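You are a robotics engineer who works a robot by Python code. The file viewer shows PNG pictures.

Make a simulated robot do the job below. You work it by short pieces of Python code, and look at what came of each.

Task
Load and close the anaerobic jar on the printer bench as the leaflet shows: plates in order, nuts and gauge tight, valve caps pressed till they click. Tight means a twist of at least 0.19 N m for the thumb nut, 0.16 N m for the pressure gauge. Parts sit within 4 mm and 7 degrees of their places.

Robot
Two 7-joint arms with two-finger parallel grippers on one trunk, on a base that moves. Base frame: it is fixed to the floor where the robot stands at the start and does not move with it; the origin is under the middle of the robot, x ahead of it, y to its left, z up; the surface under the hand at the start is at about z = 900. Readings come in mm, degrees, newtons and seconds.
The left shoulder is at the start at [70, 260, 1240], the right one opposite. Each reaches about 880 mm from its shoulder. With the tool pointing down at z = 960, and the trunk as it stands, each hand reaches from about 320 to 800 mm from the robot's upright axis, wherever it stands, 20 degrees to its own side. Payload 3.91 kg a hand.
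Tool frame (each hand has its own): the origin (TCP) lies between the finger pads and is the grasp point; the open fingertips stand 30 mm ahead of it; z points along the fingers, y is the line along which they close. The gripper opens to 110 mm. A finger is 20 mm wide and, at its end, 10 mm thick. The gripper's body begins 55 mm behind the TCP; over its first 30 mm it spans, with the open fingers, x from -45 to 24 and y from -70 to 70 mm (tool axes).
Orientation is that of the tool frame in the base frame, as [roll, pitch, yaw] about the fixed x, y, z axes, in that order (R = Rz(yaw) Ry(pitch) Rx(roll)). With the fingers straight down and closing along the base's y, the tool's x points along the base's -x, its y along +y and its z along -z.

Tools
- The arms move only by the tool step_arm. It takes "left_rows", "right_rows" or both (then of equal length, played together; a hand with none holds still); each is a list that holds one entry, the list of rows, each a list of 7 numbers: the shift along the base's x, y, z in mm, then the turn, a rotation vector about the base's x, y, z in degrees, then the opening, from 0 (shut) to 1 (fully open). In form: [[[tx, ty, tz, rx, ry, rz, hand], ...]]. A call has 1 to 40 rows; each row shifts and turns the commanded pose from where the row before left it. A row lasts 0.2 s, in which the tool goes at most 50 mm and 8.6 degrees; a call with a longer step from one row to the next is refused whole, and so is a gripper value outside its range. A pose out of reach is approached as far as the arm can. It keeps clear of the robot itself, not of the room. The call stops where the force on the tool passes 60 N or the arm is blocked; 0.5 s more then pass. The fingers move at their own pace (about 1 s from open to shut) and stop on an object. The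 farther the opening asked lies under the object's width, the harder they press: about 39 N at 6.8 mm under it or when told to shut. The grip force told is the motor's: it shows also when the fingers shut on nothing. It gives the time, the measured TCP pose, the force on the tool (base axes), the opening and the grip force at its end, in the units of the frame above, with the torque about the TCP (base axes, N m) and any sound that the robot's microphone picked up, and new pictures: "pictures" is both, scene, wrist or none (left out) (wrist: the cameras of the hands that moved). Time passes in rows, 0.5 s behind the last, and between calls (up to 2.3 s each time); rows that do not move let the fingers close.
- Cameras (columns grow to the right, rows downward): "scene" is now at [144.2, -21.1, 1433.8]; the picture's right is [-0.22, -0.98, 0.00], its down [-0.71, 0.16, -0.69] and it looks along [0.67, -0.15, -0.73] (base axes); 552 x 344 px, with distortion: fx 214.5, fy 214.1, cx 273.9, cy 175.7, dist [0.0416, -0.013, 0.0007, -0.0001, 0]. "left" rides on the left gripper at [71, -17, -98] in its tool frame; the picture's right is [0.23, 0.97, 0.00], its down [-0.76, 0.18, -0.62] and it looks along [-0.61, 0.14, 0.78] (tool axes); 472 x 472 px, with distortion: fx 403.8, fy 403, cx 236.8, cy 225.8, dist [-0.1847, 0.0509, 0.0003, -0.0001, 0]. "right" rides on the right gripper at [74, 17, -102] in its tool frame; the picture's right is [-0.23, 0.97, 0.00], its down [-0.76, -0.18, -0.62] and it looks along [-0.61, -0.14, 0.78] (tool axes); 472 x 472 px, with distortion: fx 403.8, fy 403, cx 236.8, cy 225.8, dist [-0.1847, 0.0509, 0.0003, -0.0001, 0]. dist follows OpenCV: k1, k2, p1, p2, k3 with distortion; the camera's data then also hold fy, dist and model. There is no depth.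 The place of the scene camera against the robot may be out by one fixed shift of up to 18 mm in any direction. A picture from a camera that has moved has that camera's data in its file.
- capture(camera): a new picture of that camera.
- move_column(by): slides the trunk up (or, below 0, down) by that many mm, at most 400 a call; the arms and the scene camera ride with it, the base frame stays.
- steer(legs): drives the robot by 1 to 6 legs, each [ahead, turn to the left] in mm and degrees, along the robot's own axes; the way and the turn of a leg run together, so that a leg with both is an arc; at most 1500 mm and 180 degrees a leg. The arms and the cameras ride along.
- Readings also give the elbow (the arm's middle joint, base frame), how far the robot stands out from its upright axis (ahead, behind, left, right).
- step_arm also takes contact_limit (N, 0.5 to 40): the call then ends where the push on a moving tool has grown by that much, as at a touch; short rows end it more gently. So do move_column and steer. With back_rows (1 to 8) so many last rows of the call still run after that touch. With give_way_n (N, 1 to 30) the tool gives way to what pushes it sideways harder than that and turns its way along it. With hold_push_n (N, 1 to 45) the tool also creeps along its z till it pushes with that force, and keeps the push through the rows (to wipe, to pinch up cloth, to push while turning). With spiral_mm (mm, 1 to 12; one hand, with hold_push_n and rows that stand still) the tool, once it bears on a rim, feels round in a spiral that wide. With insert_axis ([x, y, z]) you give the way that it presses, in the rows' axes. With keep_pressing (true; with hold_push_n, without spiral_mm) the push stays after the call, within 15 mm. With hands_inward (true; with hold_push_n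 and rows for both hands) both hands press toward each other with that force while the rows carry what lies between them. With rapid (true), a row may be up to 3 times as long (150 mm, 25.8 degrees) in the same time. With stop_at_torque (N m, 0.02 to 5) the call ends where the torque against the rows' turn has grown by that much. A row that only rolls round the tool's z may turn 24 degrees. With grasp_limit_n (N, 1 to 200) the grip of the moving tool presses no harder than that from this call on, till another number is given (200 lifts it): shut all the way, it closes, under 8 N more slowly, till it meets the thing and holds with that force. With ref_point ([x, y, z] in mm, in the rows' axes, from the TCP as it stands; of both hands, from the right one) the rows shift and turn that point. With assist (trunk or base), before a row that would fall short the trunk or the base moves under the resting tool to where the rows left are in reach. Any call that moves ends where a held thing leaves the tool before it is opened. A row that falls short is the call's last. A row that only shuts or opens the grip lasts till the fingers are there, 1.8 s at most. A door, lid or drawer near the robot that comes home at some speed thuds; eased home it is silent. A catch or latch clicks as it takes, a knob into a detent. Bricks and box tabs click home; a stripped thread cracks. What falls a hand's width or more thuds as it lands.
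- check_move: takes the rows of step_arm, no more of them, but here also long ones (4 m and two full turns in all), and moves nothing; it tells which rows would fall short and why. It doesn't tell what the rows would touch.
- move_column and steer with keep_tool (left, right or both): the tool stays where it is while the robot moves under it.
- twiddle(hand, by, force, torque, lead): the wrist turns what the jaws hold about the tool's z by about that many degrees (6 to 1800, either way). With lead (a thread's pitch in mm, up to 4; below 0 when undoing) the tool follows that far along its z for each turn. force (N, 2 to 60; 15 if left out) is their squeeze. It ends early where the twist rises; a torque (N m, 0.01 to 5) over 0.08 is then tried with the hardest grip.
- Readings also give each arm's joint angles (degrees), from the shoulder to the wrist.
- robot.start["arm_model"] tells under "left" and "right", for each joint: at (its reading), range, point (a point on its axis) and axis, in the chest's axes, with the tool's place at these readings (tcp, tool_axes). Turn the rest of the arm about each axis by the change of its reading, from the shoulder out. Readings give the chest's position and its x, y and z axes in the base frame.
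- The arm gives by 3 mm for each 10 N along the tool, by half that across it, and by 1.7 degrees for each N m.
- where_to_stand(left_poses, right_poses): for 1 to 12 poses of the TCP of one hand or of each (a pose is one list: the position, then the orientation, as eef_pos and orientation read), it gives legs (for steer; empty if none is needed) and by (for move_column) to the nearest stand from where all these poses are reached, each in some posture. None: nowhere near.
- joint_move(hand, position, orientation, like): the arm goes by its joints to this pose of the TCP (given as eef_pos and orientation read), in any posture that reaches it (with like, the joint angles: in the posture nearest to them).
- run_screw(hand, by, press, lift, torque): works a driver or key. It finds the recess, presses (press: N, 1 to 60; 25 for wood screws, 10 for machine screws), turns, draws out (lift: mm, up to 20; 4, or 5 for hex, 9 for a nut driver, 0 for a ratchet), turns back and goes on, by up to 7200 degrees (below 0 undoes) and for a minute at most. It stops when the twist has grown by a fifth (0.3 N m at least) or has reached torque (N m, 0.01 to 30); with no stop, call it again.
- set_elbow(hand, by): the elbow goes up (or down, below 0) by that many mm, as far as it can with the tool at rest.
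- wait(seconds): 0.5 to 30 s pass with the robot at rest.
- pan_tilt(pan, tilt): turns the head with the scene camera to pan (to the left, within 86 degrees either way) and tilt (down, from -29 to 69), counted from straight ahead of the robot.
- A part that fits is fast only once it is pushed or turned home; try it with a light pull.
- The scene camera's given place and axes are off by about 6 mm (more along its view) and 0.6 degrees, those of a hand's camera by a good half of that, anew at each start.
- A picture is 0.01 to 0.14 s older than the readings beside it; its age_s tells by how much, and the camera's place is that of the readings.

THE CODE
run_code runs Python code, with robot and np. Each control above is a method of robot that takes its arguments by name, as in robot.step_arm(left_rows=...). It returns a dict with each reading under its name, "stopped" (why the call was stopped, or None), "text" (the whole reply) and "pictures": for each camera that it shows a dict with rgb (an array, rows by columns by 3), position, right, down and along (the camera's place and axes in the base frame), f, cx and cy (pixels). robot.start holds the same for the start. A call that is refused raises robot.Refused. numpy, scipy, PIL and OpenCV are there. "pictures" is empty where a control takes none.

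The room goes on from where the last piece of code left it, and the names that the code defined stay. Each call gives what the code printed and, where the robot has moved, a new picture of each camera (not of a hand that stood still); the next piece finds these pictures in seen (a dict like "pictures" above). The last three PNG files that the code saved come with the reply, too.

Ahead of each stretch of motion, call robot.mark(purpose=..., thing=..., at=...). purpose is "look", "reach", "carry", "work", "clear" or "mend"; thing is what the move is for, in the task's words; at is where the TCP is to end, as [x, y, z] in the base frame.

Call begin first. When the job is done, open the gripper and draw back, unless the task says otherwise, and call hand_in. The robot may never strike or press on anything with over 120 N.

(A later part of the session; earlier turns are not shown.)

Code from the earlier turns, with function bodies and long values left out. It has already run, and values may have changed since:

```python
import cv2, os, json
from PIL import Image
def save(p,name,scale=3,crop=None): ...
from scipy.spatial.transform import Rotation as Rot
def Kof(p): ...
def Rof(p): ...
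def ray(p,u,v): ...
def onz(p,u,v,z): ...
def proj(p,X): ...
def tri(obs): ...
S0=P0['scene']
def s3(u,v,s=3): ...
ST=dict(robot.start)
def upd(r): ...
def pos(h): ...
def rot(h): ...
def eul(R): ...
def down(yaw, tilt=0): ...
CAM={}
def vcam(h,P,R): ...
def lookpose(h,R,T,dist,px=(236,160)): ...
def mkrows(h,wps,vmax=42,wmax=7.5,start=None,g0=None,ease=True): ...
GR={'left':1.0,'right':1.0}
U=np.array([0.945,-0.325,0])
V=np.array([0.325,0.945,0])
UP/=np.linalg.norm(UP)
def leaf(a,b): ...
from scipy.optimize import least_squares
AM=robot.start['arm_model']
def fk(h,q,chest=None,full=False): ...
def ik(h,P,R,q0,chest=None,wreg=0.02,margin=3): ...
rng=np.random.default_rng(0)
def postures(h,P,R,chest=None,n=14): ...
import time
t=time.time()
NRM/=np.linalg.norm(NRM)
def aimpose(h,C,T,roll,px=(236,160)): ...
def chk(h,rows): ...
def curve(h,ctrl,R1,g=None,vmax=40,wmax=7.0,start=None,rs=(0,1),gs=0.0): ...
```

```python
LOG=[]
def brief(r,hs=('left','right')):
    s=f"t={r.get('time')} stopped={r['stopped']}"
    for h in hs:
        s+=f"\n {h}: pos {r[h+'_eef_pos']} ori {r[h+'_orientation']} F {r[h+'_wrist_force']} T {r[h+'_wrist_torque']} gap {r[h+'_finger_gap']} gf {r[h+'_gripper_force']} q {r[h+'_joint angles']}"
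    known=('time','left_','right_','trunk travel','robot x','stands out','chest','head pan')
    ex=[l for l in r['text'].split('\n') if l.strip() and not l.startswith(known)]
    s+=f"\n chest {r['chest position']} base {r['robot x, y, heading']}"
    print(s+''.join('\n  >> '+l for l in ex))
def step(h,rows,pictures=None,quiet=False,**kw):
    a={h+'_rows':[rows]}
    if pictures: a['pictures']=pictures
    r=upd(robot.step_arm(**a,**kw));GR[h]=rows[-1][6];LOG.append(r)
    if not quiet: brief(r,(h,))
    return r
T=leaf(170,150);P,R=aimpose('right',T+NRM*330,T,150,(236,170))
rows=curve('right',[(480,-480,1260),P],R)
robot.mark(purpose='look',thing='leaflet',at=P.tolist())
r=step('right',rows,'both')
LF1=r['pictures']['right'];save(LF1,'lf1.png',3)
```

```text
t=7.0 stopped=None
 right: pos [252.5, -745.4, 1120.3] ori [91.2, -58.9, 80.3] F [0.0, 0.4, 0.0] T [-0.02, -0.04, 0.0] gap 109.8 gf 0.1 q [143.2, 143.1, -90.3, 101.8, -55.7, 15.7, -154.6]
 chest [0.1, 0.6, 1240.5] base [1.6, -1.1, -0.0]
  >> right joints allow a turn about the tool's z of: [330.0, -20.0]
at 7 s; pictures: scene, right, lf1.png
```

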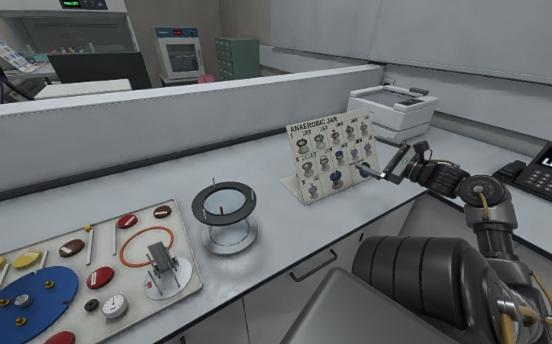

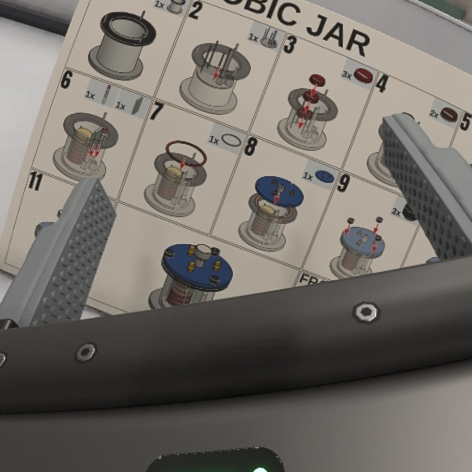

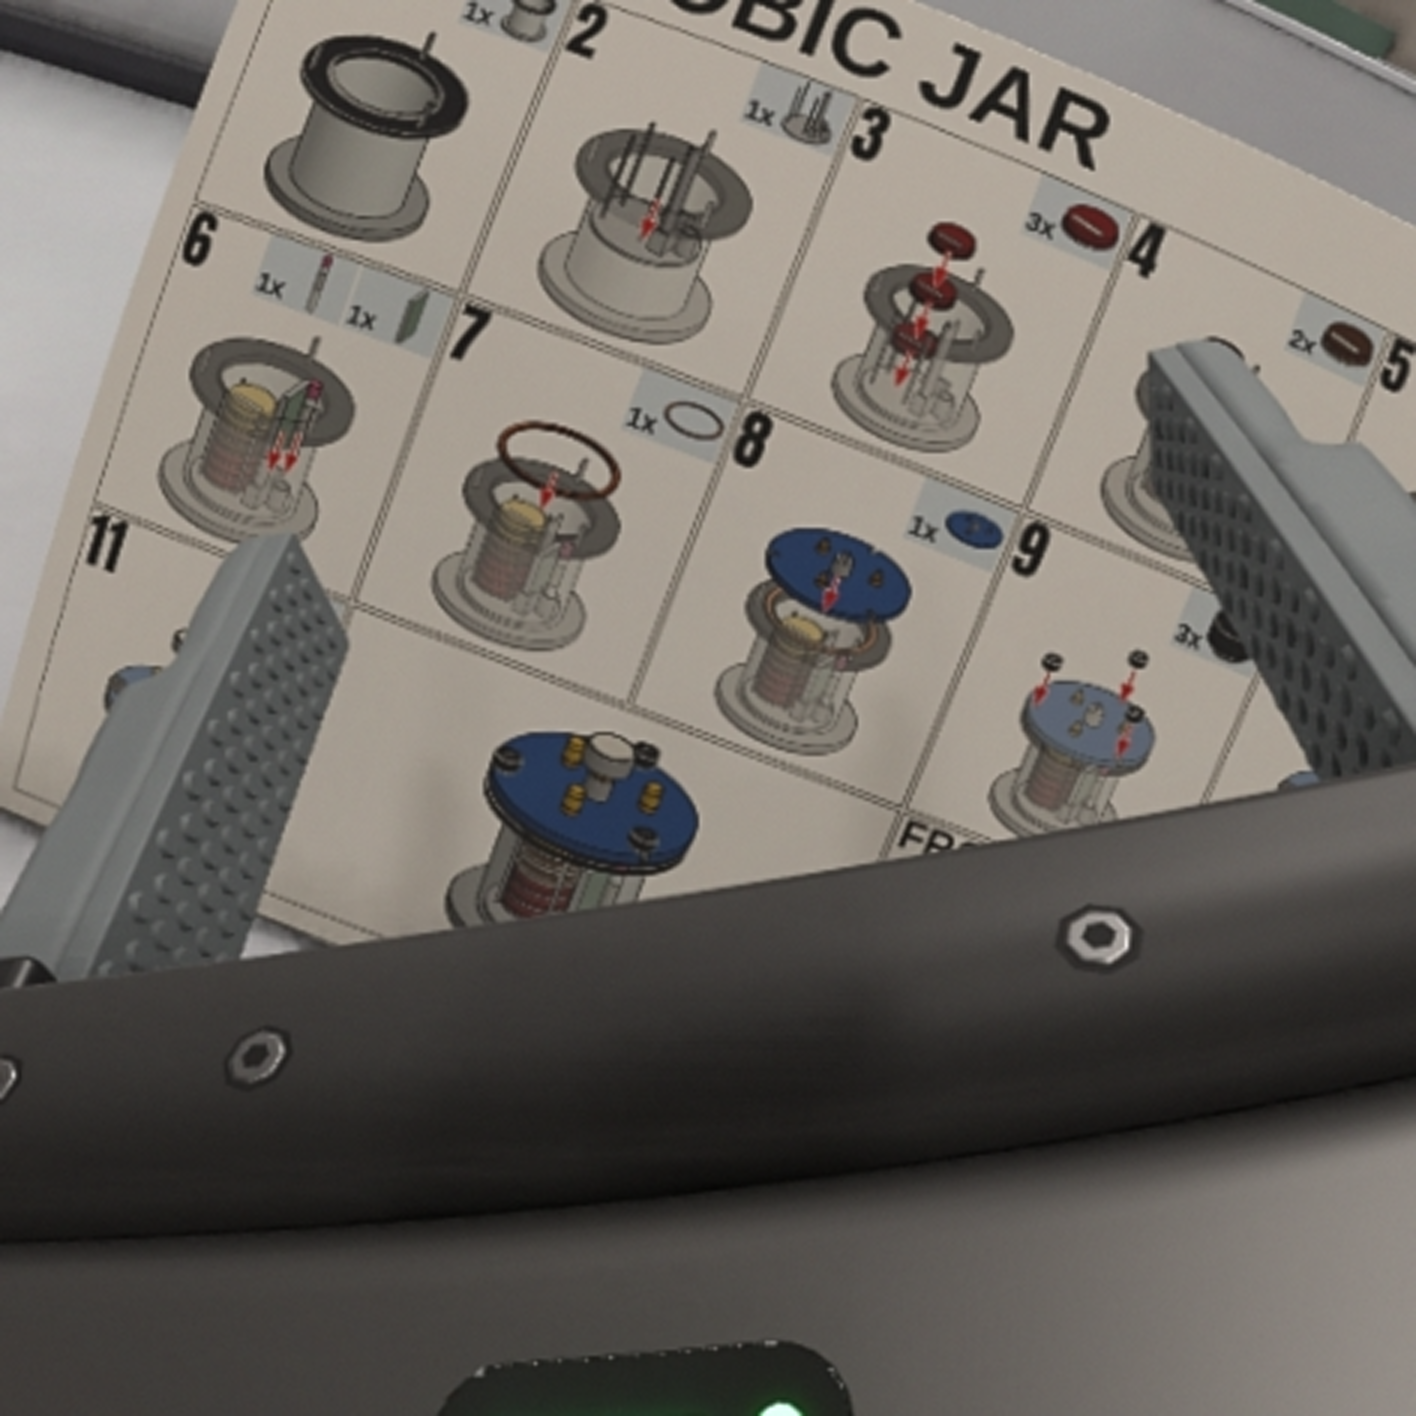

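```python
SC2=r['pictures']['scene'];save(SC2,'sc2.png',6,(270,90,430,220))
def rect(p,fn,ar,br,s=3):
    a=np.arange(ar[0],ar[1],1/s);b=np.arange(br[1],br[0],-1/s)
    A,B=np.meshgrid(a,b);X=fn(A.reshape(-1,1),B.reshape(-1,1))
    c=(X-p['position'])@Rof(p).T;x=c[:,0]/c[:,2];y=c[:,1]/c[:,2];r2=x*x+y*y;k=p['dist']
    f=1+k[0]*r2+k[1]*r2*r2
    u=p['f']*(x*f+2*k[2]*x*y+k[3]*(r2+2*x*x))+p['cx'];v=p['fy']*(y*f+k[2]*(r2+2*y*y)+2*k[3]*x*y)+p['cy']
    return cv2.remap(np.asarray(p['rgb']),u.reshape(A.shape).astype(np.float32),v.reshape(A.shape).astype(np.float32),cv2.INTER_CUBIC)
Image.fromarray(rect(LF1,leaf,(-30,450),(-30,330),3)).save('lf1r.png')
for roll in (130,140,150,160):
    T=leaf(325,95);P,R=aimpose('right',T+NRM*290,T,roll,(236,190))
    rows=curve('right',[P],R);print(roll,P,len(rows),chk('right',rows)[:200])
```

```text
130 [ 213.6 -897.3 1058.4] 6 every row is in reach
140 [ 213.6 -896.1 1057.7] 6 every row is in reach
150 [ 213.7 -894.8 1057.1] 6 every row is in reach
160 [ 214.  -893.4 1056.8] 6 every row is in reach
at 7 s; pictures: scene, sc2.png, lf1r.png
```

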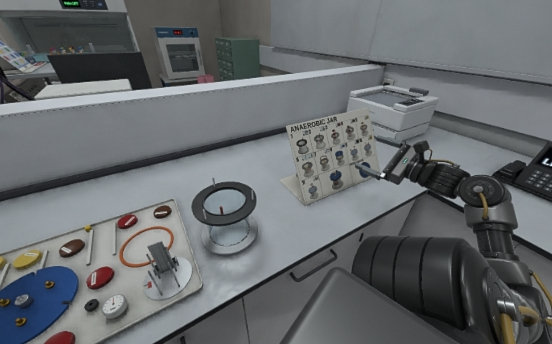

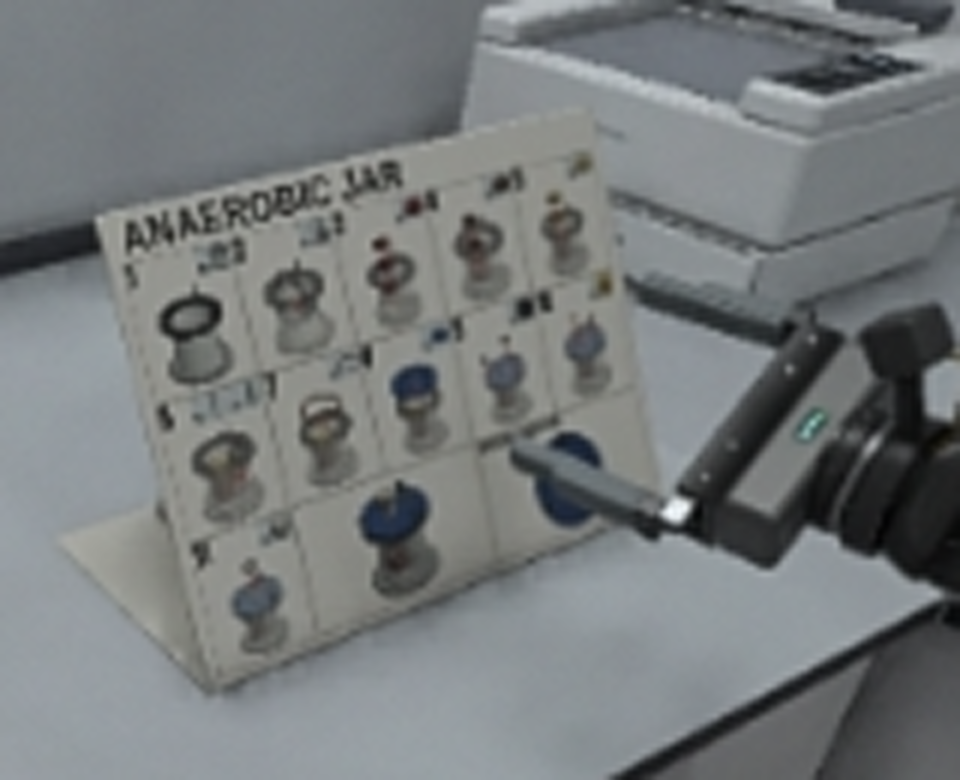

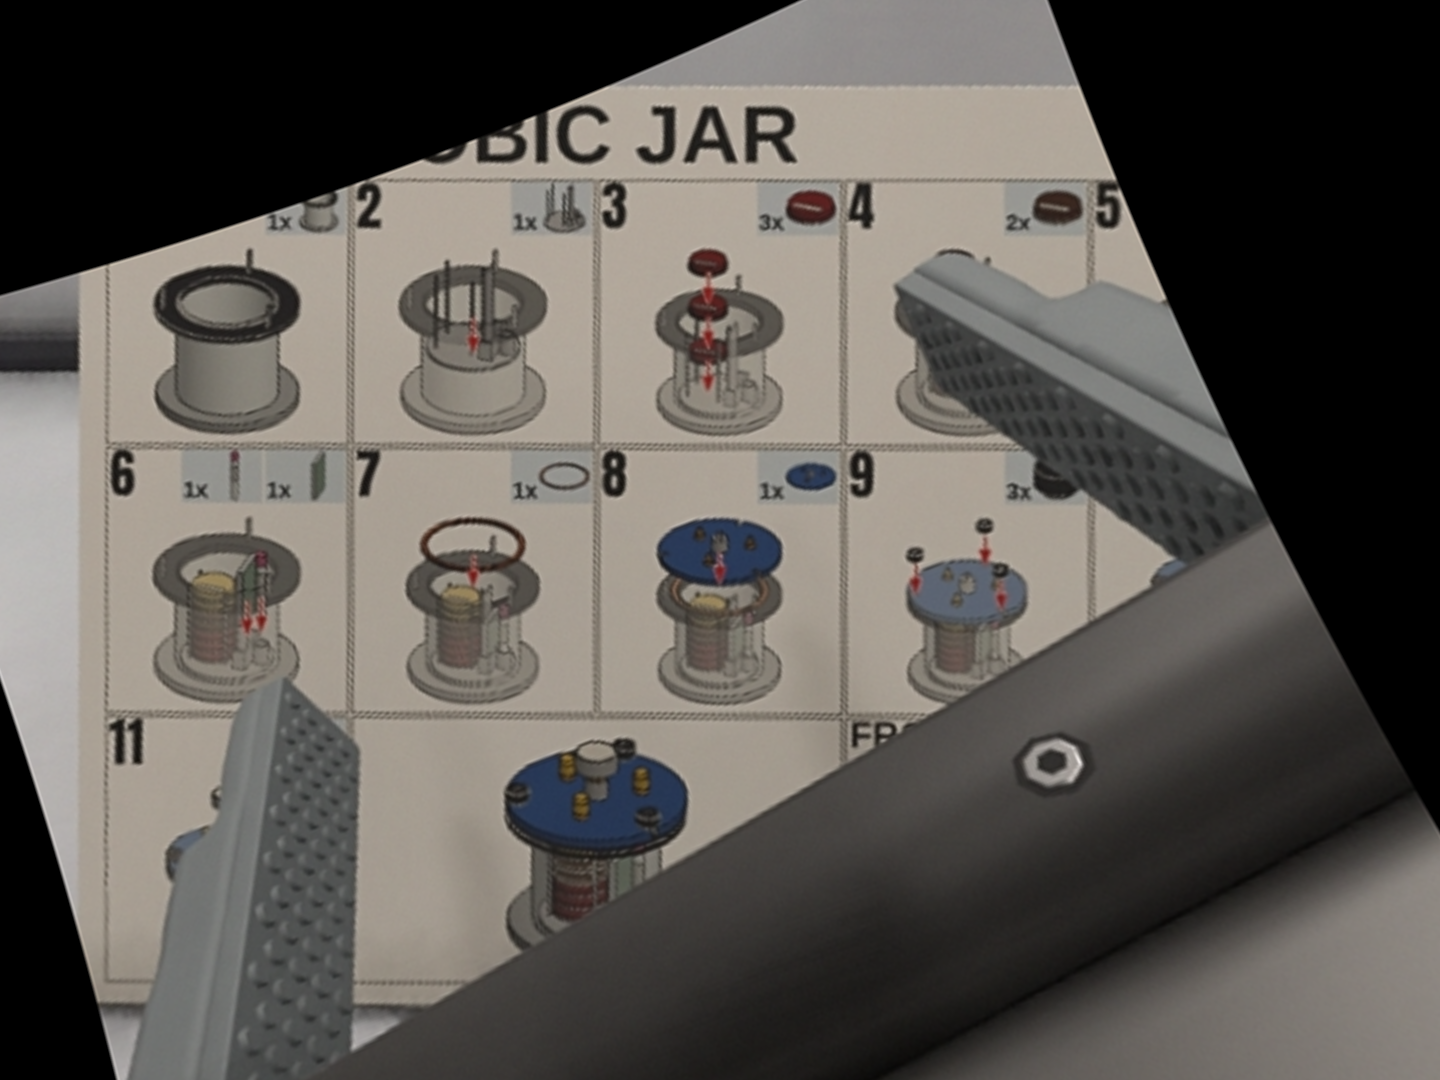

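```python
T=leaf(340,60);P,R=aimpose('right',T+NRM*320+UP*50,T,160,(236,238))
c=vcam('right',P,R);print(P,proj(c,[leaf(255,5),leaf(415,5),leaf(255,95),leaf(415,270),leaf(335,270),leaf(415,180)]))
rows=curve('right',[P],R);t=chk('right',rows);print(t)
if 'every row' in t:
    robot.mark(purpose='look',thing='leaflet',at=P.tolist())
    r=step('right',rows,'both');LF2=r['pictures']['right']
    Image.fromarray(rect(LF2,leaf,(160,440),(-10,290),4.5)).save('lf2r.png')
```

```text
[ 189.9 -898.  1080.8] [[123.7 282.6]
 [312.1 318.8]
 [140.3 175.8]
 [377.1   0.9]
 [279.5 -19.9]
 [357.8 108.3]]
every row is in reach
t=8.6 stopped=None
 right: pos [189.4, -898.1, 1081.2] ori [87.6, -68.5, 80.0] F [0.2, 1.0, 0.3] T [0.0, 0.01, 0.0] gap 109.8 gf 0.0 q [128.0, 127.3, -98.1, 55.2, -43.6, 46.1, -158.5]
 chest [-1.5, 0.2, 1242.5] base [1.6, -1.1, -0.0]
  >> right joints allow a turn about the tool's z of: [360.0, -90.0]
at 9 s; pictures: scene, right, lf2r.png
```

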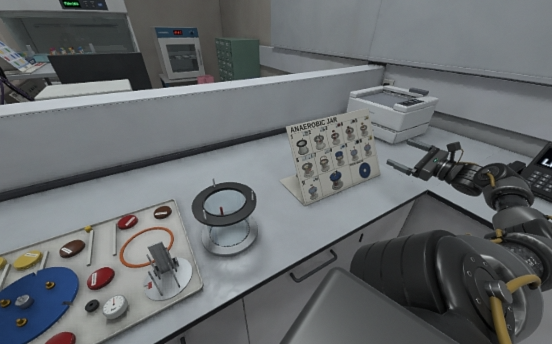

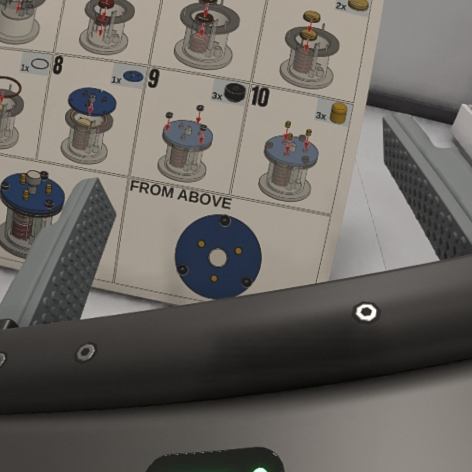

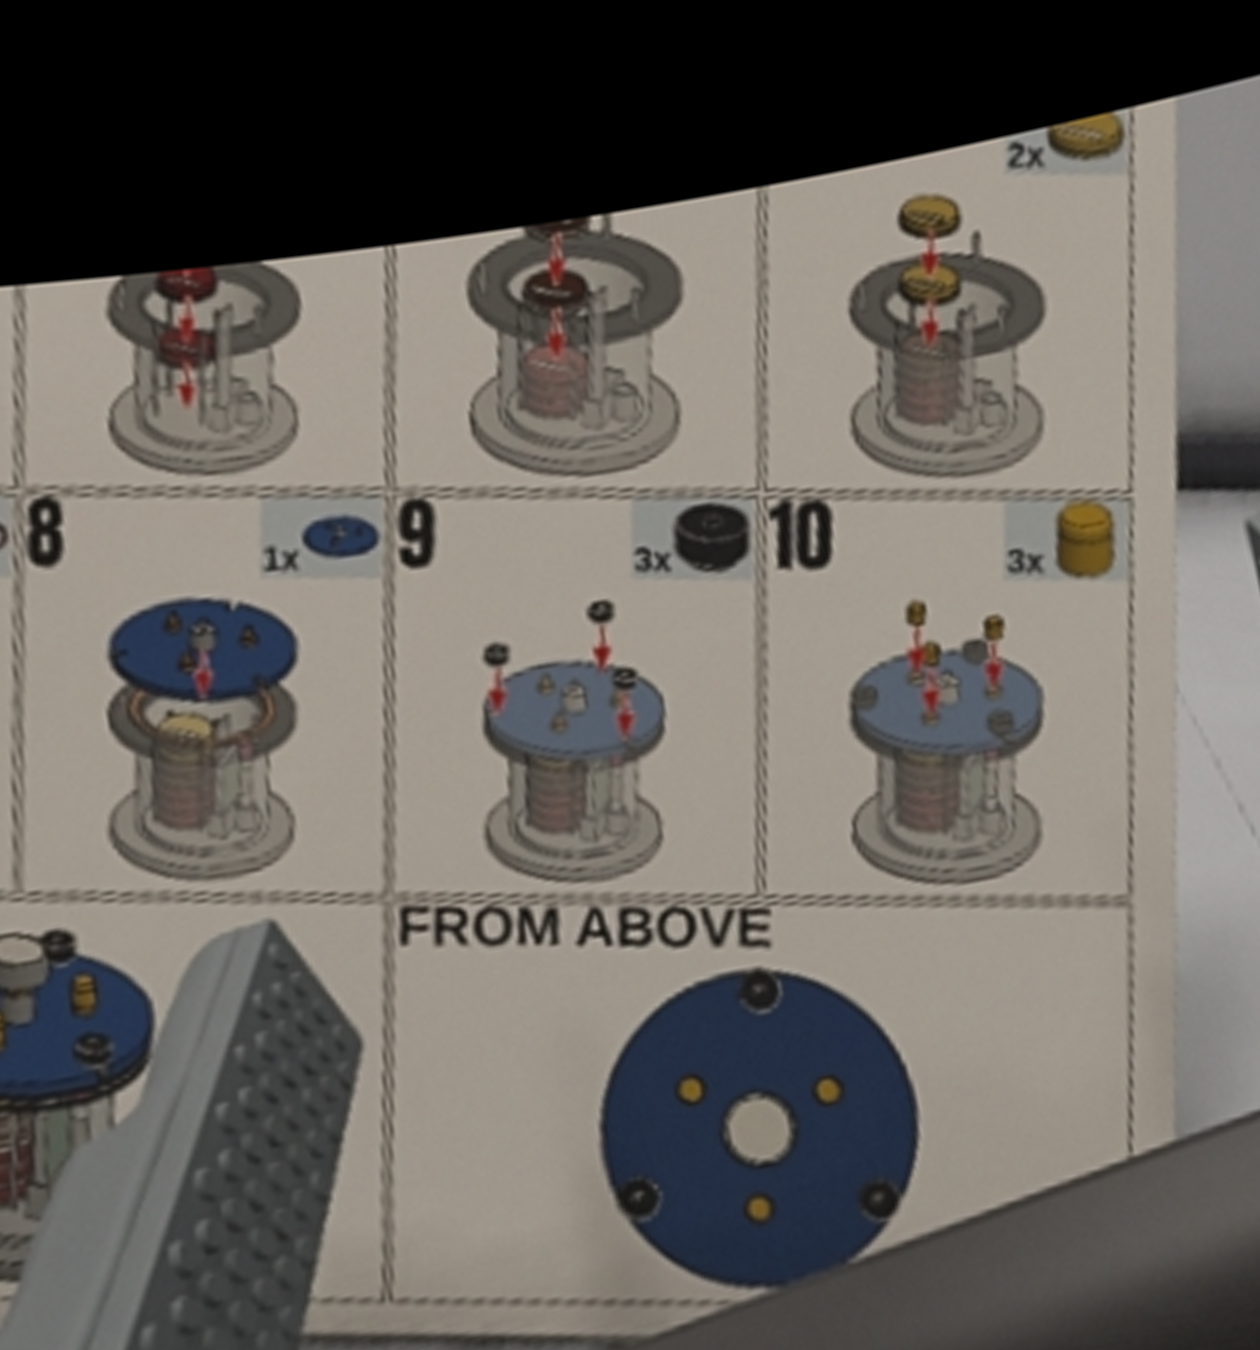

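```python
print(ST['stands out'])
SC3=r['pictures']['scene']
robot.mark(purpose='look',thing='tray of parts',at=pos('right').tolist())
r=upd(robot.pan_tilt(pan=-5,tilt=52));S4=r['pictures']['scene'];save(S4,'s4.png',3)
def uv(P): P=np.array(P);return np.array([P@U,P@V,P[2]])
for n,(a,b) in dict(y1=(578,402),y2=(630,415),b1=(699,428),cap=(735,401),r1=(809,419),b2=(887,430),r2=(731,514),lid=(612,497),ring=(833,497),rack=(856,592),r3=(640,603)).items():
    X=onz(S0,*s3(a,b),912);print(n,X,uv(X))
for a,b in [(0,632),(500,680),(1000,738),(1650,808)]:
    X=onz(S0,*s3(a,b),900);print('edge',X,uv(X))
X=onz(S0,*s3(825,1016),300);print('base front',X)
```

```text
[413.0, 284.0, 405.0, 967.0]
y1 [929.5 144.2 912. ] [831.6 438.3 912. ]
y2 [884.9  76.3 912. ] [811.5 359.7 912. ]
b1 [837.2 -10.6 912. ] [794.6 262.1 912. ]
cap [886.6 -64.1 912. ] [858.7 227.6 912. ]
r1 [ 825.1 -154.7  912. ] [830.  121.9 912. ]
b2 [ 779.8 -249.1  912. ] [817.9  18.  912. ]
r2 [670.4 -31.8 912. ] [643.9 187.9 912. ]
lid [728.4  99.7 912. ] [655.9 330.9 912. ]
ring [ 672.3 -151.6  912. ] [684.6  75.3 912. ]
rack [ 530.9 -142.4  912. ] [548.  38. 912.]
r3 [565.   72.3 912. ] [510.4 252.  912. ]
edge [676.2 671.7 900. ] [420.7 854.6 900. ]
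edge [513.4 202.  900. ] [419.5 357.7 900. ]
edge [ 358.5 -226.6  900. ] [412.5 -97.6 900. ]
edge [ 197.3 -703.2  900. ] [ 415.  -600.4  900. ]
base front [274.6 -53.6 300. ]
at 10 s; pictures: scene, s4.png
```

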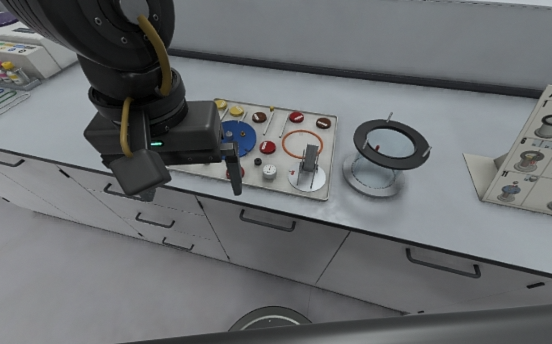

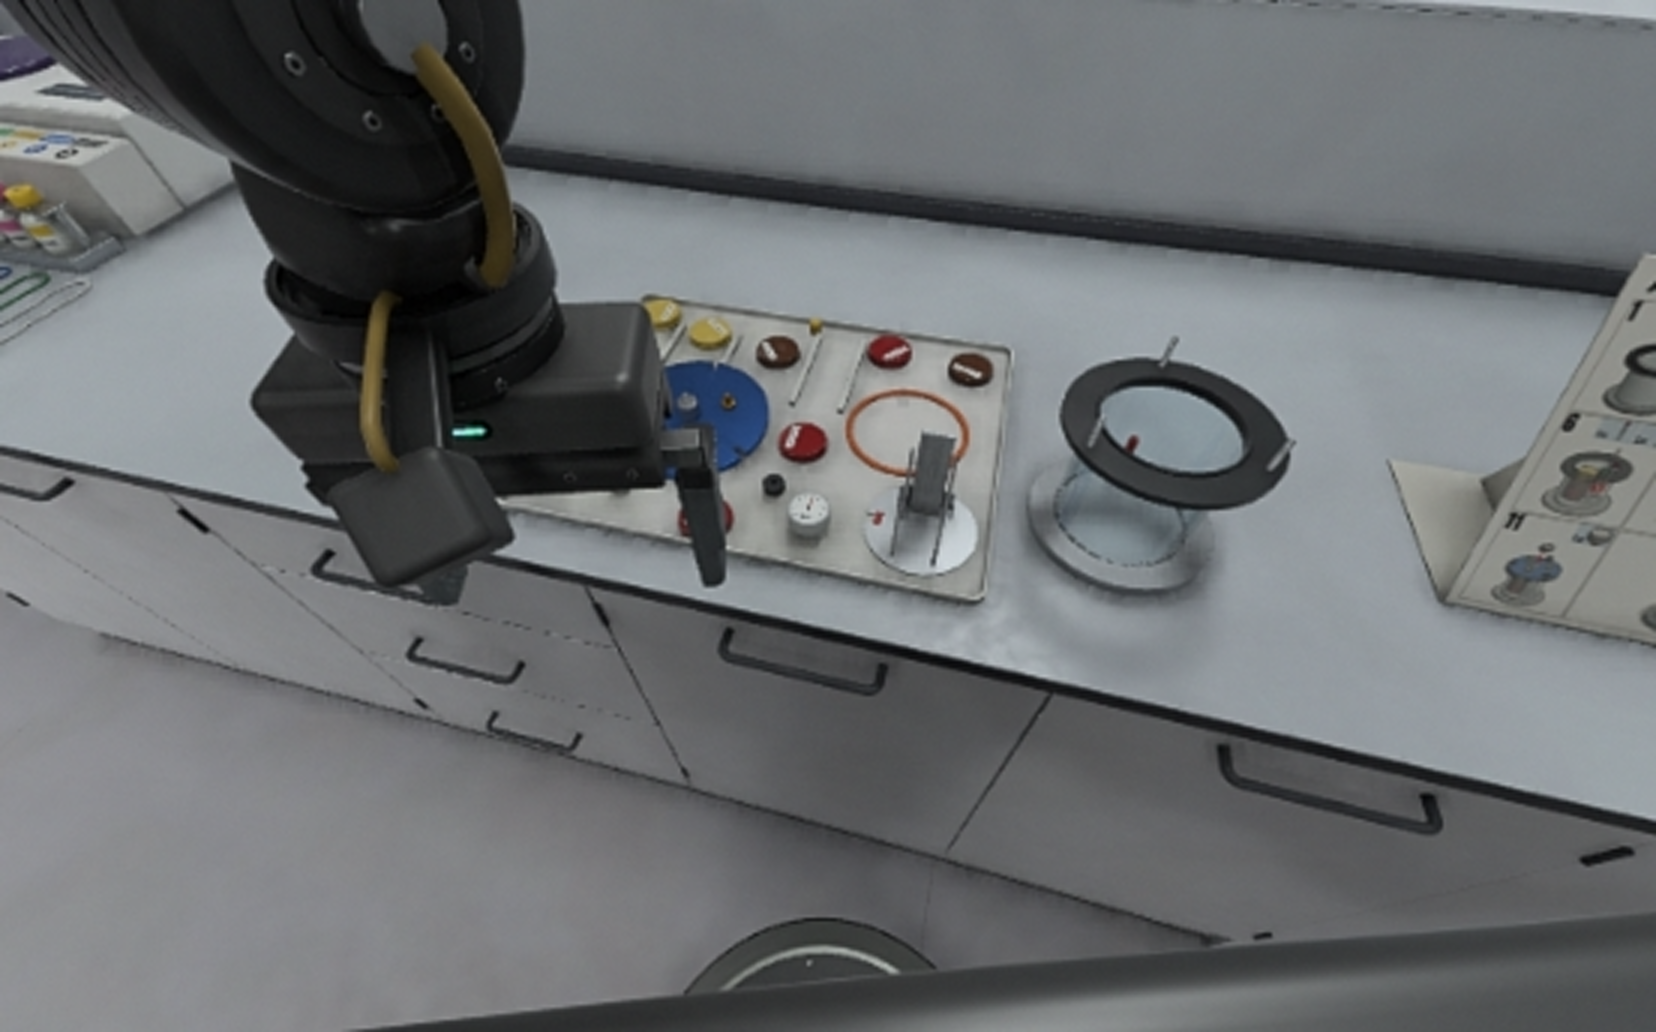

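```python
def W(u,v,z): return U/np.linalg.norm(U)*u+V/np.linalg.norm(V)*v+np.array([0,0,z])
tg=dict(jar=W(597,-154,1030),jarhi=W(597,-154,1240),rack=W(548,38,1020),gauge=W(526,149,940),r3=W(510,252,935),sach=W(520,440,960),y1=W(835,440,935),cap=W(860,228,935),caphi=W(860,228,1050),b2=W(818,18,935),lid=W(656,331,950),r3hi=W(510,252,1150))
def chestat(u0,v0,hd,z): p=W(u0,v0,z);return [p[0],p[1],z,hd]
def margin(h,q):
    rg=np.array(AM[h]['range']);return np.minimum(q-rg[:,0],rg[:,1]-q)[:6]
for ch in [chestat(105,0,-35,1240),chestat(105,0,-35,1320),chestat(105,0,-35,1160)]:
    print(ch)
    for n,P in tg.items():
        q,e=ik('left',P,down(60),np.array([120,30,-100,110,-60,30,0.]),ch,margin=5)
        print('  ',n,q,round(e,1),'elbow',fk('left',q,ch,True)[2][3])
print(robot.where_to_stand(left_poses=[[*P,*eul(down(60))] for P in tg.values()]))
```

```text
[np.float64(99.29204476546701), np.float64(-34.14805772357332), 1240, -35]
   jar [ 118.9   -8.  -126.3   88.9  -49.7   29.3  -76.8] 0.0 elbow [ 534.9 -116.  1403.5]
   jarhi [ 144.6  -10.6 -133.8   80.7  -40.2   60.8  -77.1] 0.0 elbow [ 442.2  -68.3 1527.5]
   rack [ 113.6   22.6 -112.9  127.6  -66.4    9.3  -72.4] 0.0 elbow [ 648.4   44.1 1373.4]
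   gauge [ 101.5   39.2 -116.6  138.5  -70.4   -8.2  -79.2] 0.0 elbow [ 682.3  140.9 1288.3]
   r3 [ 115.9   53.7 -142.   139.   -57.8   -9.4 -100. ] 15.2 elbow [ 659.4  249.7 1322.6]
   sach [ 129.    87.2 -142.   123.8  -79.    -5.  -139.8] 46.6 elbow [ 558.4  422.4 1244.6]
   y1 [  99.1   43.3 -142.    43.2  -58.9   36.2 -167. ] 4.8 elbow [ 683.1  174.6 1261.7]
   cap [  99.4   24.6 -142.    48.6  -55.6   36.7 -143.4] 0.1 elbow [ 673.9   52.3 1273.7]
   caphi [ 110.1   23.4 -142.    47.5  -68.4   42.5 -151.2] 0.1 elbow [ 661.8   51.8 1339.1]
   b2 [ 100.3    5.1 -142.    52.6  -51.    37.3 -118.8] 0.0 elbow [ 622.8  -65.2 1284. ]
   lid [ 116.4   62.4 -134.5  109.8  -66.6    4.3 -131.4] 0.0 elbow [ 643.1  299.8 1307. ]
   r3hi [ 160.3   50.7 -142.   139.   -66.7   35.   -99.4] 20.5 elbow [ 556.   306.6 1471.3]
[np.float64(99.29204476546701), np.float64(-34.14805772357332), 1320, -35]
   jar [ 110.    -9.9 -130.3   86.8  -47.    21.9  -77. ] 0.0 elbow [ 544.7 -135.9 1427.3]
   jarhi [ 134.3   -7.9 -126.7   85.9  -48.6   46.5  -78.2] 0.0 elbow [ 489.8  -83.9 1566.3]
   rack [ 104.1   20.4 -119.   124.2  -62.8   -1.9  -75. ] 0.0 elbow [ 659.    21.3 1394.5]
   gauge [  92.    36.8 -124.2  130.3  -62.7  -19.3  -86.8] 0.0 elbow [ 685.1  125.2 1314. ]
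   r3 [  90.3   57.3 -125.2  134.5  -63.5  -23.5 -103.4] 0.0 elbow [ 665.6  258.9 1303.6]
   sach [  97.6   92.3 -119.8  121.7  -71.   -11.7 -147.5] 0.0 elbow [ 534.1  442.  1306.3]
   y1 [  85.1   38.5 -142.    29.9  -50.8   42.5 -165.9] 0.1 elbow [ 682.   144.6 1269.4]
   cap [  88.9   22.1 -142.    39.7  -49.6   36.7 -142.9] 0.1 elbow [ 669.9   35.9 1289.1]
   caphi [ 103.2   24.8 -142.    50.   -58.8   37.9 -144.7] 0.1 elbow [ 671.8   55.5 1376.9]
   b2 [  89.8    2.9 -142.    42.5  -49.    35.3 -121.7] 0.1 elbow [ 616.   -78.4 1294.5]
   lid [ 107.3   58.1 -142.   105.   -51.9   -0.2 -132.4] 0.0 elbow [ 659.2  271.5 1360.9]
   r3hi [ 144.1   53.4 -142.   139.   -64.6   20.9  -99.8] 33.2 elbow [ 605.4  286.  1501.1]
[np.float64(99.29204476546701), np.float64(-34.14805772357332), 1160, -35]
   jar [ 128.2   -7.4 -125.2   88.   -50.2   39.1  -77.6] 0.0 elbow [ 512.   -95.7 1375.9]
   jarhi [ 151.8  -13.8 -142.    71.9  -30.5   75.7  -75.1] 0.0 elbow [ 401.3  -61.1 1468.3]
   rack [ 123.6   24.2 -108.3  127.1  -68.4   22.   -72.9] 0.0 elbow [ 627.6   70.4 1349.6]
   gauge [ 131.1   29.6 -142.   139.   -46.1    6.1  -80.4] 10.2 elbow [ 625.5  123.  1364.2]
   r3 [ 132.5   54.2 -142.   139.   -62.1    9.4 -100.1] 31.7 elbow [ 631.8  271.6 1302.3]
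   sach [ 135.7   78.1 -142.   125.9  -79.     5.1 -131. ] 98.6 elbow [ 585.4  390.5 1212.1]
   y1 [ 111.    45.7 -142.    51.   -66.8   32.4 -167. ] 15.4 elbow [ 673.1  196.  1237. ]
   cap [ 107.5   24.4 -142.    49.7  -63.7   40.2 -147.5] 0.1 elbow [ 666.9   55.8 1242.7]
   caphi [ 115.6   21.  -142.    41.6  -79.    46.3 -160.3] 6.9 elbow [ 647.9   42.9 1293.8]
   b2 [ 108.8    5.3 -142.    55.6  -55.3   42.5 -120. ] 0.1 elbow [ 615.   -58.  1258.8]
   lid [ 125.    63.7 -128.1  111.5  -79.    11.5 -131.1] 0.0 elbow [ 630.3  312.7 1253.2]
   r3hi [ 165.    51.9 -127.5  136.8  -79.    47.1 -100.5] 1.7 elbow [ 536.4  322.5 1399.4]
{'stopped': None, 'text': 'legs: None\nby: None', 'legs': None, 'by': None, 'pictures': {}}
at 10 s; pictures: scene
```

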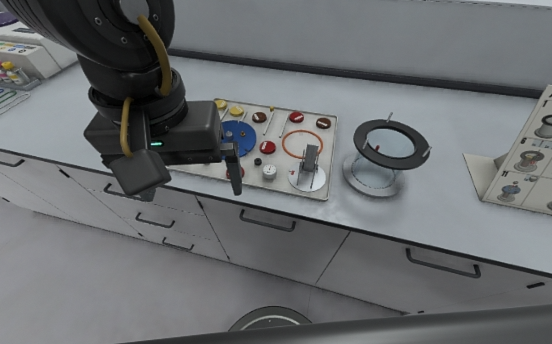

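```python
import matplotlib
matplotlib.use('Agg')
import matplotlib.pyplot as plt
def rodr(a,th):
    a=np.array(a)/np.linalg.norm(a);K=np.array([[0,-a[2],a[1]],[a[2],0,-a[0]],[-a[1],a[0],0]])
    return np.eye(3)+np.sin(th)[:,None,None]*K+(1-np.cos(th))[:,None,None]*(K@K)
def sample_ws(h,N=1500000,mg=3):
    m=AM[h];rg=np.array(m['range']);at=np.array(m['at'])
    q=rng.uniform(rg[:4,0]+mg,rg[:4,1]-mg,(N,4))
    R=np.tile(np.eye(3),(N,1,1));t=np.zeros((N,3))
    def app(i,qi):
        nonlocal R,t
        Ri=rodr(m['axis'][i],np.radians(qi-at[i]));p=np.array(m['point'][i])
        t=np.einsum('nij,nj->ni',R,p-Ri@p)+t;R=R@Ri
    for i in range(4): app(i,q[:,i])
    el=R@np.array(m['point'][3])+t
    a5=np.array(m['axis'][4]);a6=np.array(m['axis'][5]);z0=np.array(m['tool_axes'][2])
    d=-R[:,2,:]
    b=np.cross(a5,a6);A=d@a6;B=d@b
    th=np.degrees(np.arctan2(-A,B));q5=(th+at[4]+90)%180-90
    app(4,q5);d=-R[:,2,:]
    q6=(np.degrees(np.arctan2(d@np.cross(a6,z0),d@z0))+at[5]+180)%360-180
    app(5,q6)
    P=R@np.array(m['tcp'])+t
    ok=(abs(q5)<84-mg)&(abs(q6)<115-mg)&(P[:,0]>150)
    return np.c_[q,q5,q6][ok],P[ok],el[ok]
WS=sample_ws('left')
q,P,el=WS
fig,ax=plt.subplots(2,3,figsize=(18,13))
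for a,z in zip(ax.flat,(-480,-400,-300,-200,-100,0)):
    s=abs(P[:,2]-z)<12
    a.scatter(P[s,1],P[s,0],c=q[s,2],s=4,cmap='coolwarm',vmin=-147,vmax=147);a.set_title(f'z {z}');a.set_xlim(900,-450);a.set_ylim(150,800);a.set_aspect('equal');a.grid()
plt.tight_layout();plt.savefig('ws.png',dpi=80)
```

```text
Traceback (most recent call last):
  File "code12", line 2, in <module>
    import matplotlib
ModuleNotFoundError: No module named 'matplotlib'
at 10 s; pictures: none, as the robot has not moved
```

```python
def rodr(a,th):
    a=np.array(a)/np.linalg.norm(a);K=np.array([[0,-a[2],a[1]],[a[2],0,-a[0]],[-a[1],a[0],0]])
    return np.eye(3)+np.sin(th)[:,None,None]*K+(1-np.cos(th))[:,None,None]*(K@K)
def sample_ws(h,N=500000,mg=3):
    m=AM[h];rg=np.array(m['range']);at=np.array(m['at'])
    q=rng.uniform(rg[:4,0]+mg,rg[:4,1]-mg,(N,4))
    R=np.tile(np.eye(3),(N,1,1));t=np.zeros((N,3))
    def app(i,qi):
        nonlocal R,t
        Ri=rodr(m['axis'][i],np.radians(qi-at[i]));p=np.array(m['point'][i])
        t=np.einsum('nij,nj->ni',R,p-Ri@p)+t;R=R@Ri
    for i in range(4): app(i,q[:,i])
    el=R@np.array(m['point'][3])+t
    a5=np.array(m['axis'][4]);a6=np.array(m['axis'][5]);z0=np.array(m['tool_axes'][2])
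    d=-R[:,2,:]
    b=np.cross(a5,a6);A=d@a6;B=d@b
    th=np.degrees(np.arctan2(-A,B));q5=(th+at[4]+90)%180-90
    app(4,q5);d=-R[:,2,:]
    q6=(np.degrees(np.arctan2(d@np.cross(a6,z0),d@z0))+at[5]+180)%360-180
    app(5,q6)
    P=R@np.array(m['tcp'])+t
    ok=(abs(q5)<84-mg)&(abs(q6)<115-mg)&(P[:,0]>150)&(P[:,2]<50)&(P[:,2]>-520)
    return np.c_[q,q5,q6][ok],P[ok],el[ok]
t=time.time();L_=[sample_ws('left') for i in range(8)];WS=[np.concatenate([l[i] for l in L_]) for i in range(3)];print(time.time()-t,len(WS[0]))
q,P,el=WS
ims=[]
for z in (-480,-400,-300,-200,-100,0):
    im=np.full((350,700,3),255,np.uint8);s=np.where(abs(P[:,2]-z)<12)[0]
    fam=(q[s,2]<-60)&(q[s,0]>40)
    for i in np.r_[s[~fam],s[fam]]:
        col=(0,0,255) if (q[i,2]<-60 and q[i,0]>40) else ((255,150,0) if q[i,2]>60 else (0,200,0))
        cv2.circle(im,(int((950-P[i,1])/2),int((850-P[i,0])/2)),1,col,-1)
    for x in range(200,851,100): cv2.line(im,(0,(850-x)//2),(700,(850-x)//2),(120,120,120));cv2.putText(im,str(x),(0,(850-x)//2),0,.4,(0,0,0))
    for y in range(-400,951,100): cv2.line(im,((950-y)//2,0),((950-y)//2,350),(120,120,120));cv2.putText(im,str(y),((950-y)//2,345),0,.4,(0,0,0))
    cv2.putText(im,f'z {z}',(50,20),0,.7,(0,0,0),2);ims.append(im)
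Image.fromarray(np.vstack([np.hstack(ims[i:i+2]) for i in (0,2,4)])).save('ws.png')
```

```text
12.784716844558716 457706
at 10 s; pictures: ws.png
```

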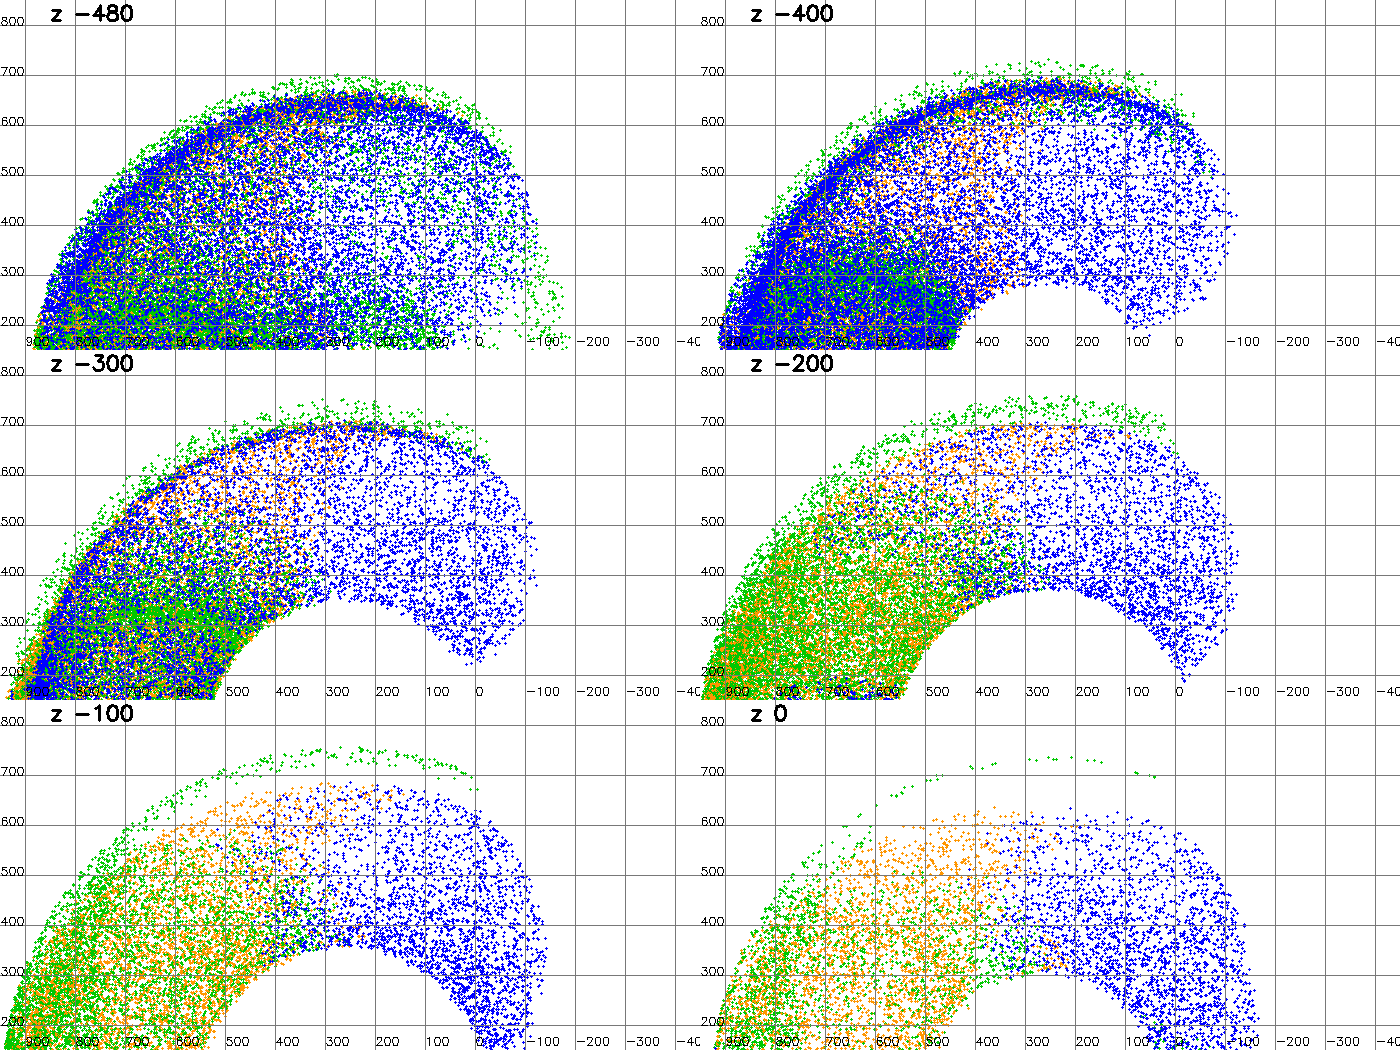

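```python
J0=W(597,-154,1010)
chN=[97,-39,1350,-43]
for az,dist in [(235,370),(245,370),(255,370)]:
  for roll in (150,170):
    C=W(597+dist*np.cos(np.radians(az)),-154+dist*np.sin(np.radians(az)),1200)
    P,R=aimpose('right',C,J0,roll,(236,150))
    q1,e1=ik('right',P,R,np.array(ST['right_joint angles']))
    q2,e2=ik('right',P,R,q1,chN)
    rows=curve('right',[P],R)
    print(az,roll,P,R.apply([0,0,100]),'\n   ',q1,round(e1,1),fk('right',q1,None,True)[2][3],'\n   ',q2,round(e2,1),fk('right',q2,chN,True)[2][3],len(rows),chk('right',rows)[:200])
```

```text
235 150 [ 301.9 -502.9 1126. ] [70.3 71.1 -1.5] 
    [ 130.7  133.7 -109.2  117.9  -46.7   48.6 -149.9] 0.0 [-107.1 -553.9 1077.9] 
    [  69.    61.7 -103.4  105.8    9.1   44.3 -147.4] 0.0 [-108.4 -639.3 1269.6] 12 every row is in reach
235 170 [ 297.4 -497.6 1124.9] [80.8 59.   1. ] 
    [ 132.7  140.8 -107.9  124.6  -44.3   39.6 -128.2] 0.0 [-127.1 -522.  1049. ] 
    [  67.9   64.3 -107.8  112.1   17.7   33.5 -130.1] 0.0 [-126.3 -634.9 1269.4] 12 every row is in reach
245 150 [ 333.5 -537.4 1126. ] [56.9 82.2 -1.5] 
    [ 129.8  120.  -115.4  101.7  -49.1   61.7 -159.3] 0.0 [ -50.2 -601.6 1126.4] 
    [  67.    53.4  -92.    89.    -6.4   61.5 -151.3] 0.0 [ -55.6 -642.5 1251.5] 11 every row is in reach
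245 170 [ 328.1 -532.9 1124.9] [69.3 72.1  1. ] 
    [ 136.1  128.9 -113.   108.8  -50.4   51.3 -136.6] 0.0 [ -72.6 -572.4 1078.9] 
    [  65.9   57.6  -96.7   96.4    7.2   50.6 -127.6] 0.0 [ -84.1 -639.8 1253.2] 11 every row is in reach
255 150 [ 370.6 -565.8 1126. ] [41.8 90.8 -1.5] 
    [ 121.6  103.7 -122.4   85.1  -41.9   78.7 -165.6] 0.0 [  22.1 -633.8 1194.6] 
    [  72.9   40.8  -93.4   67.1  -24.9   79.7 -164.9] 0.0 [  32.2 -640.  1258.3] 13 every row is in reach
255 170 [ 364.5 -562.4 1124.9] [55.7 83.   1. ] 
    [ 136.2  114.1 -122.8   91.7  -51.3   65.7 -146.3] 0.0 [ -10.4 -616.  1136.4] 
    [  65.7   47.2  -85.7   77.5  -15.1   67.8 -137.9] 0.0 [ -17.1 -639.  1237. ] 11 every row is in reach
at 10 s; pictures: scene
```

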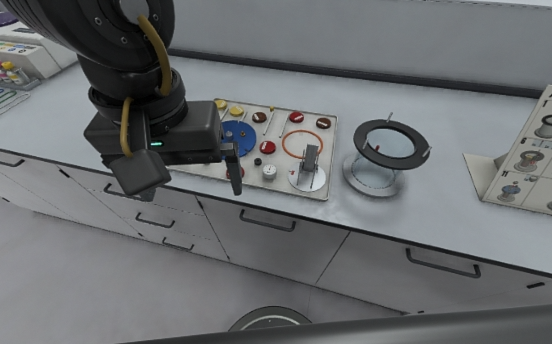

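```python
az,dist=240,370
C=W(597+dist*np.cos(np.radians(az)),-154+dist*np.sin(np.radians(az)),1200)
P,R=aimpose('right',C,J0,168,(236,150))
rows=curve('right',[P],R);t=chk('right',rows);print(t)
robot.mark(purpose='look',thing='anaerobic jar',at=P.tolist())
r=step('right',rows,'both');O1=r['pictures']['right'];S5=r['pictures']['scene'];save(O1,'o1.png',3)
```

```text
every row is in reach
t=12.9 stopped=None
 right: pos [312.9, -518.2, 1126.2] ori [87.0, -74.9, 135.2] F [0.7, 0.4, 0.1] T [0.02, -0.01, 0.03] gap 109.8 gf 0.0 q [137.1, 134.7, -108.9, 115.8, -51.7, 46.6, -134.4]
 chest [-0.5, -0.1, 1239.2] base [1.6, -1.1, -0.0]
  >> right joints allow a turn about the tool's z of: [310.0, -40.0]
at 13 s; pictures: scene, right, o1.png
```

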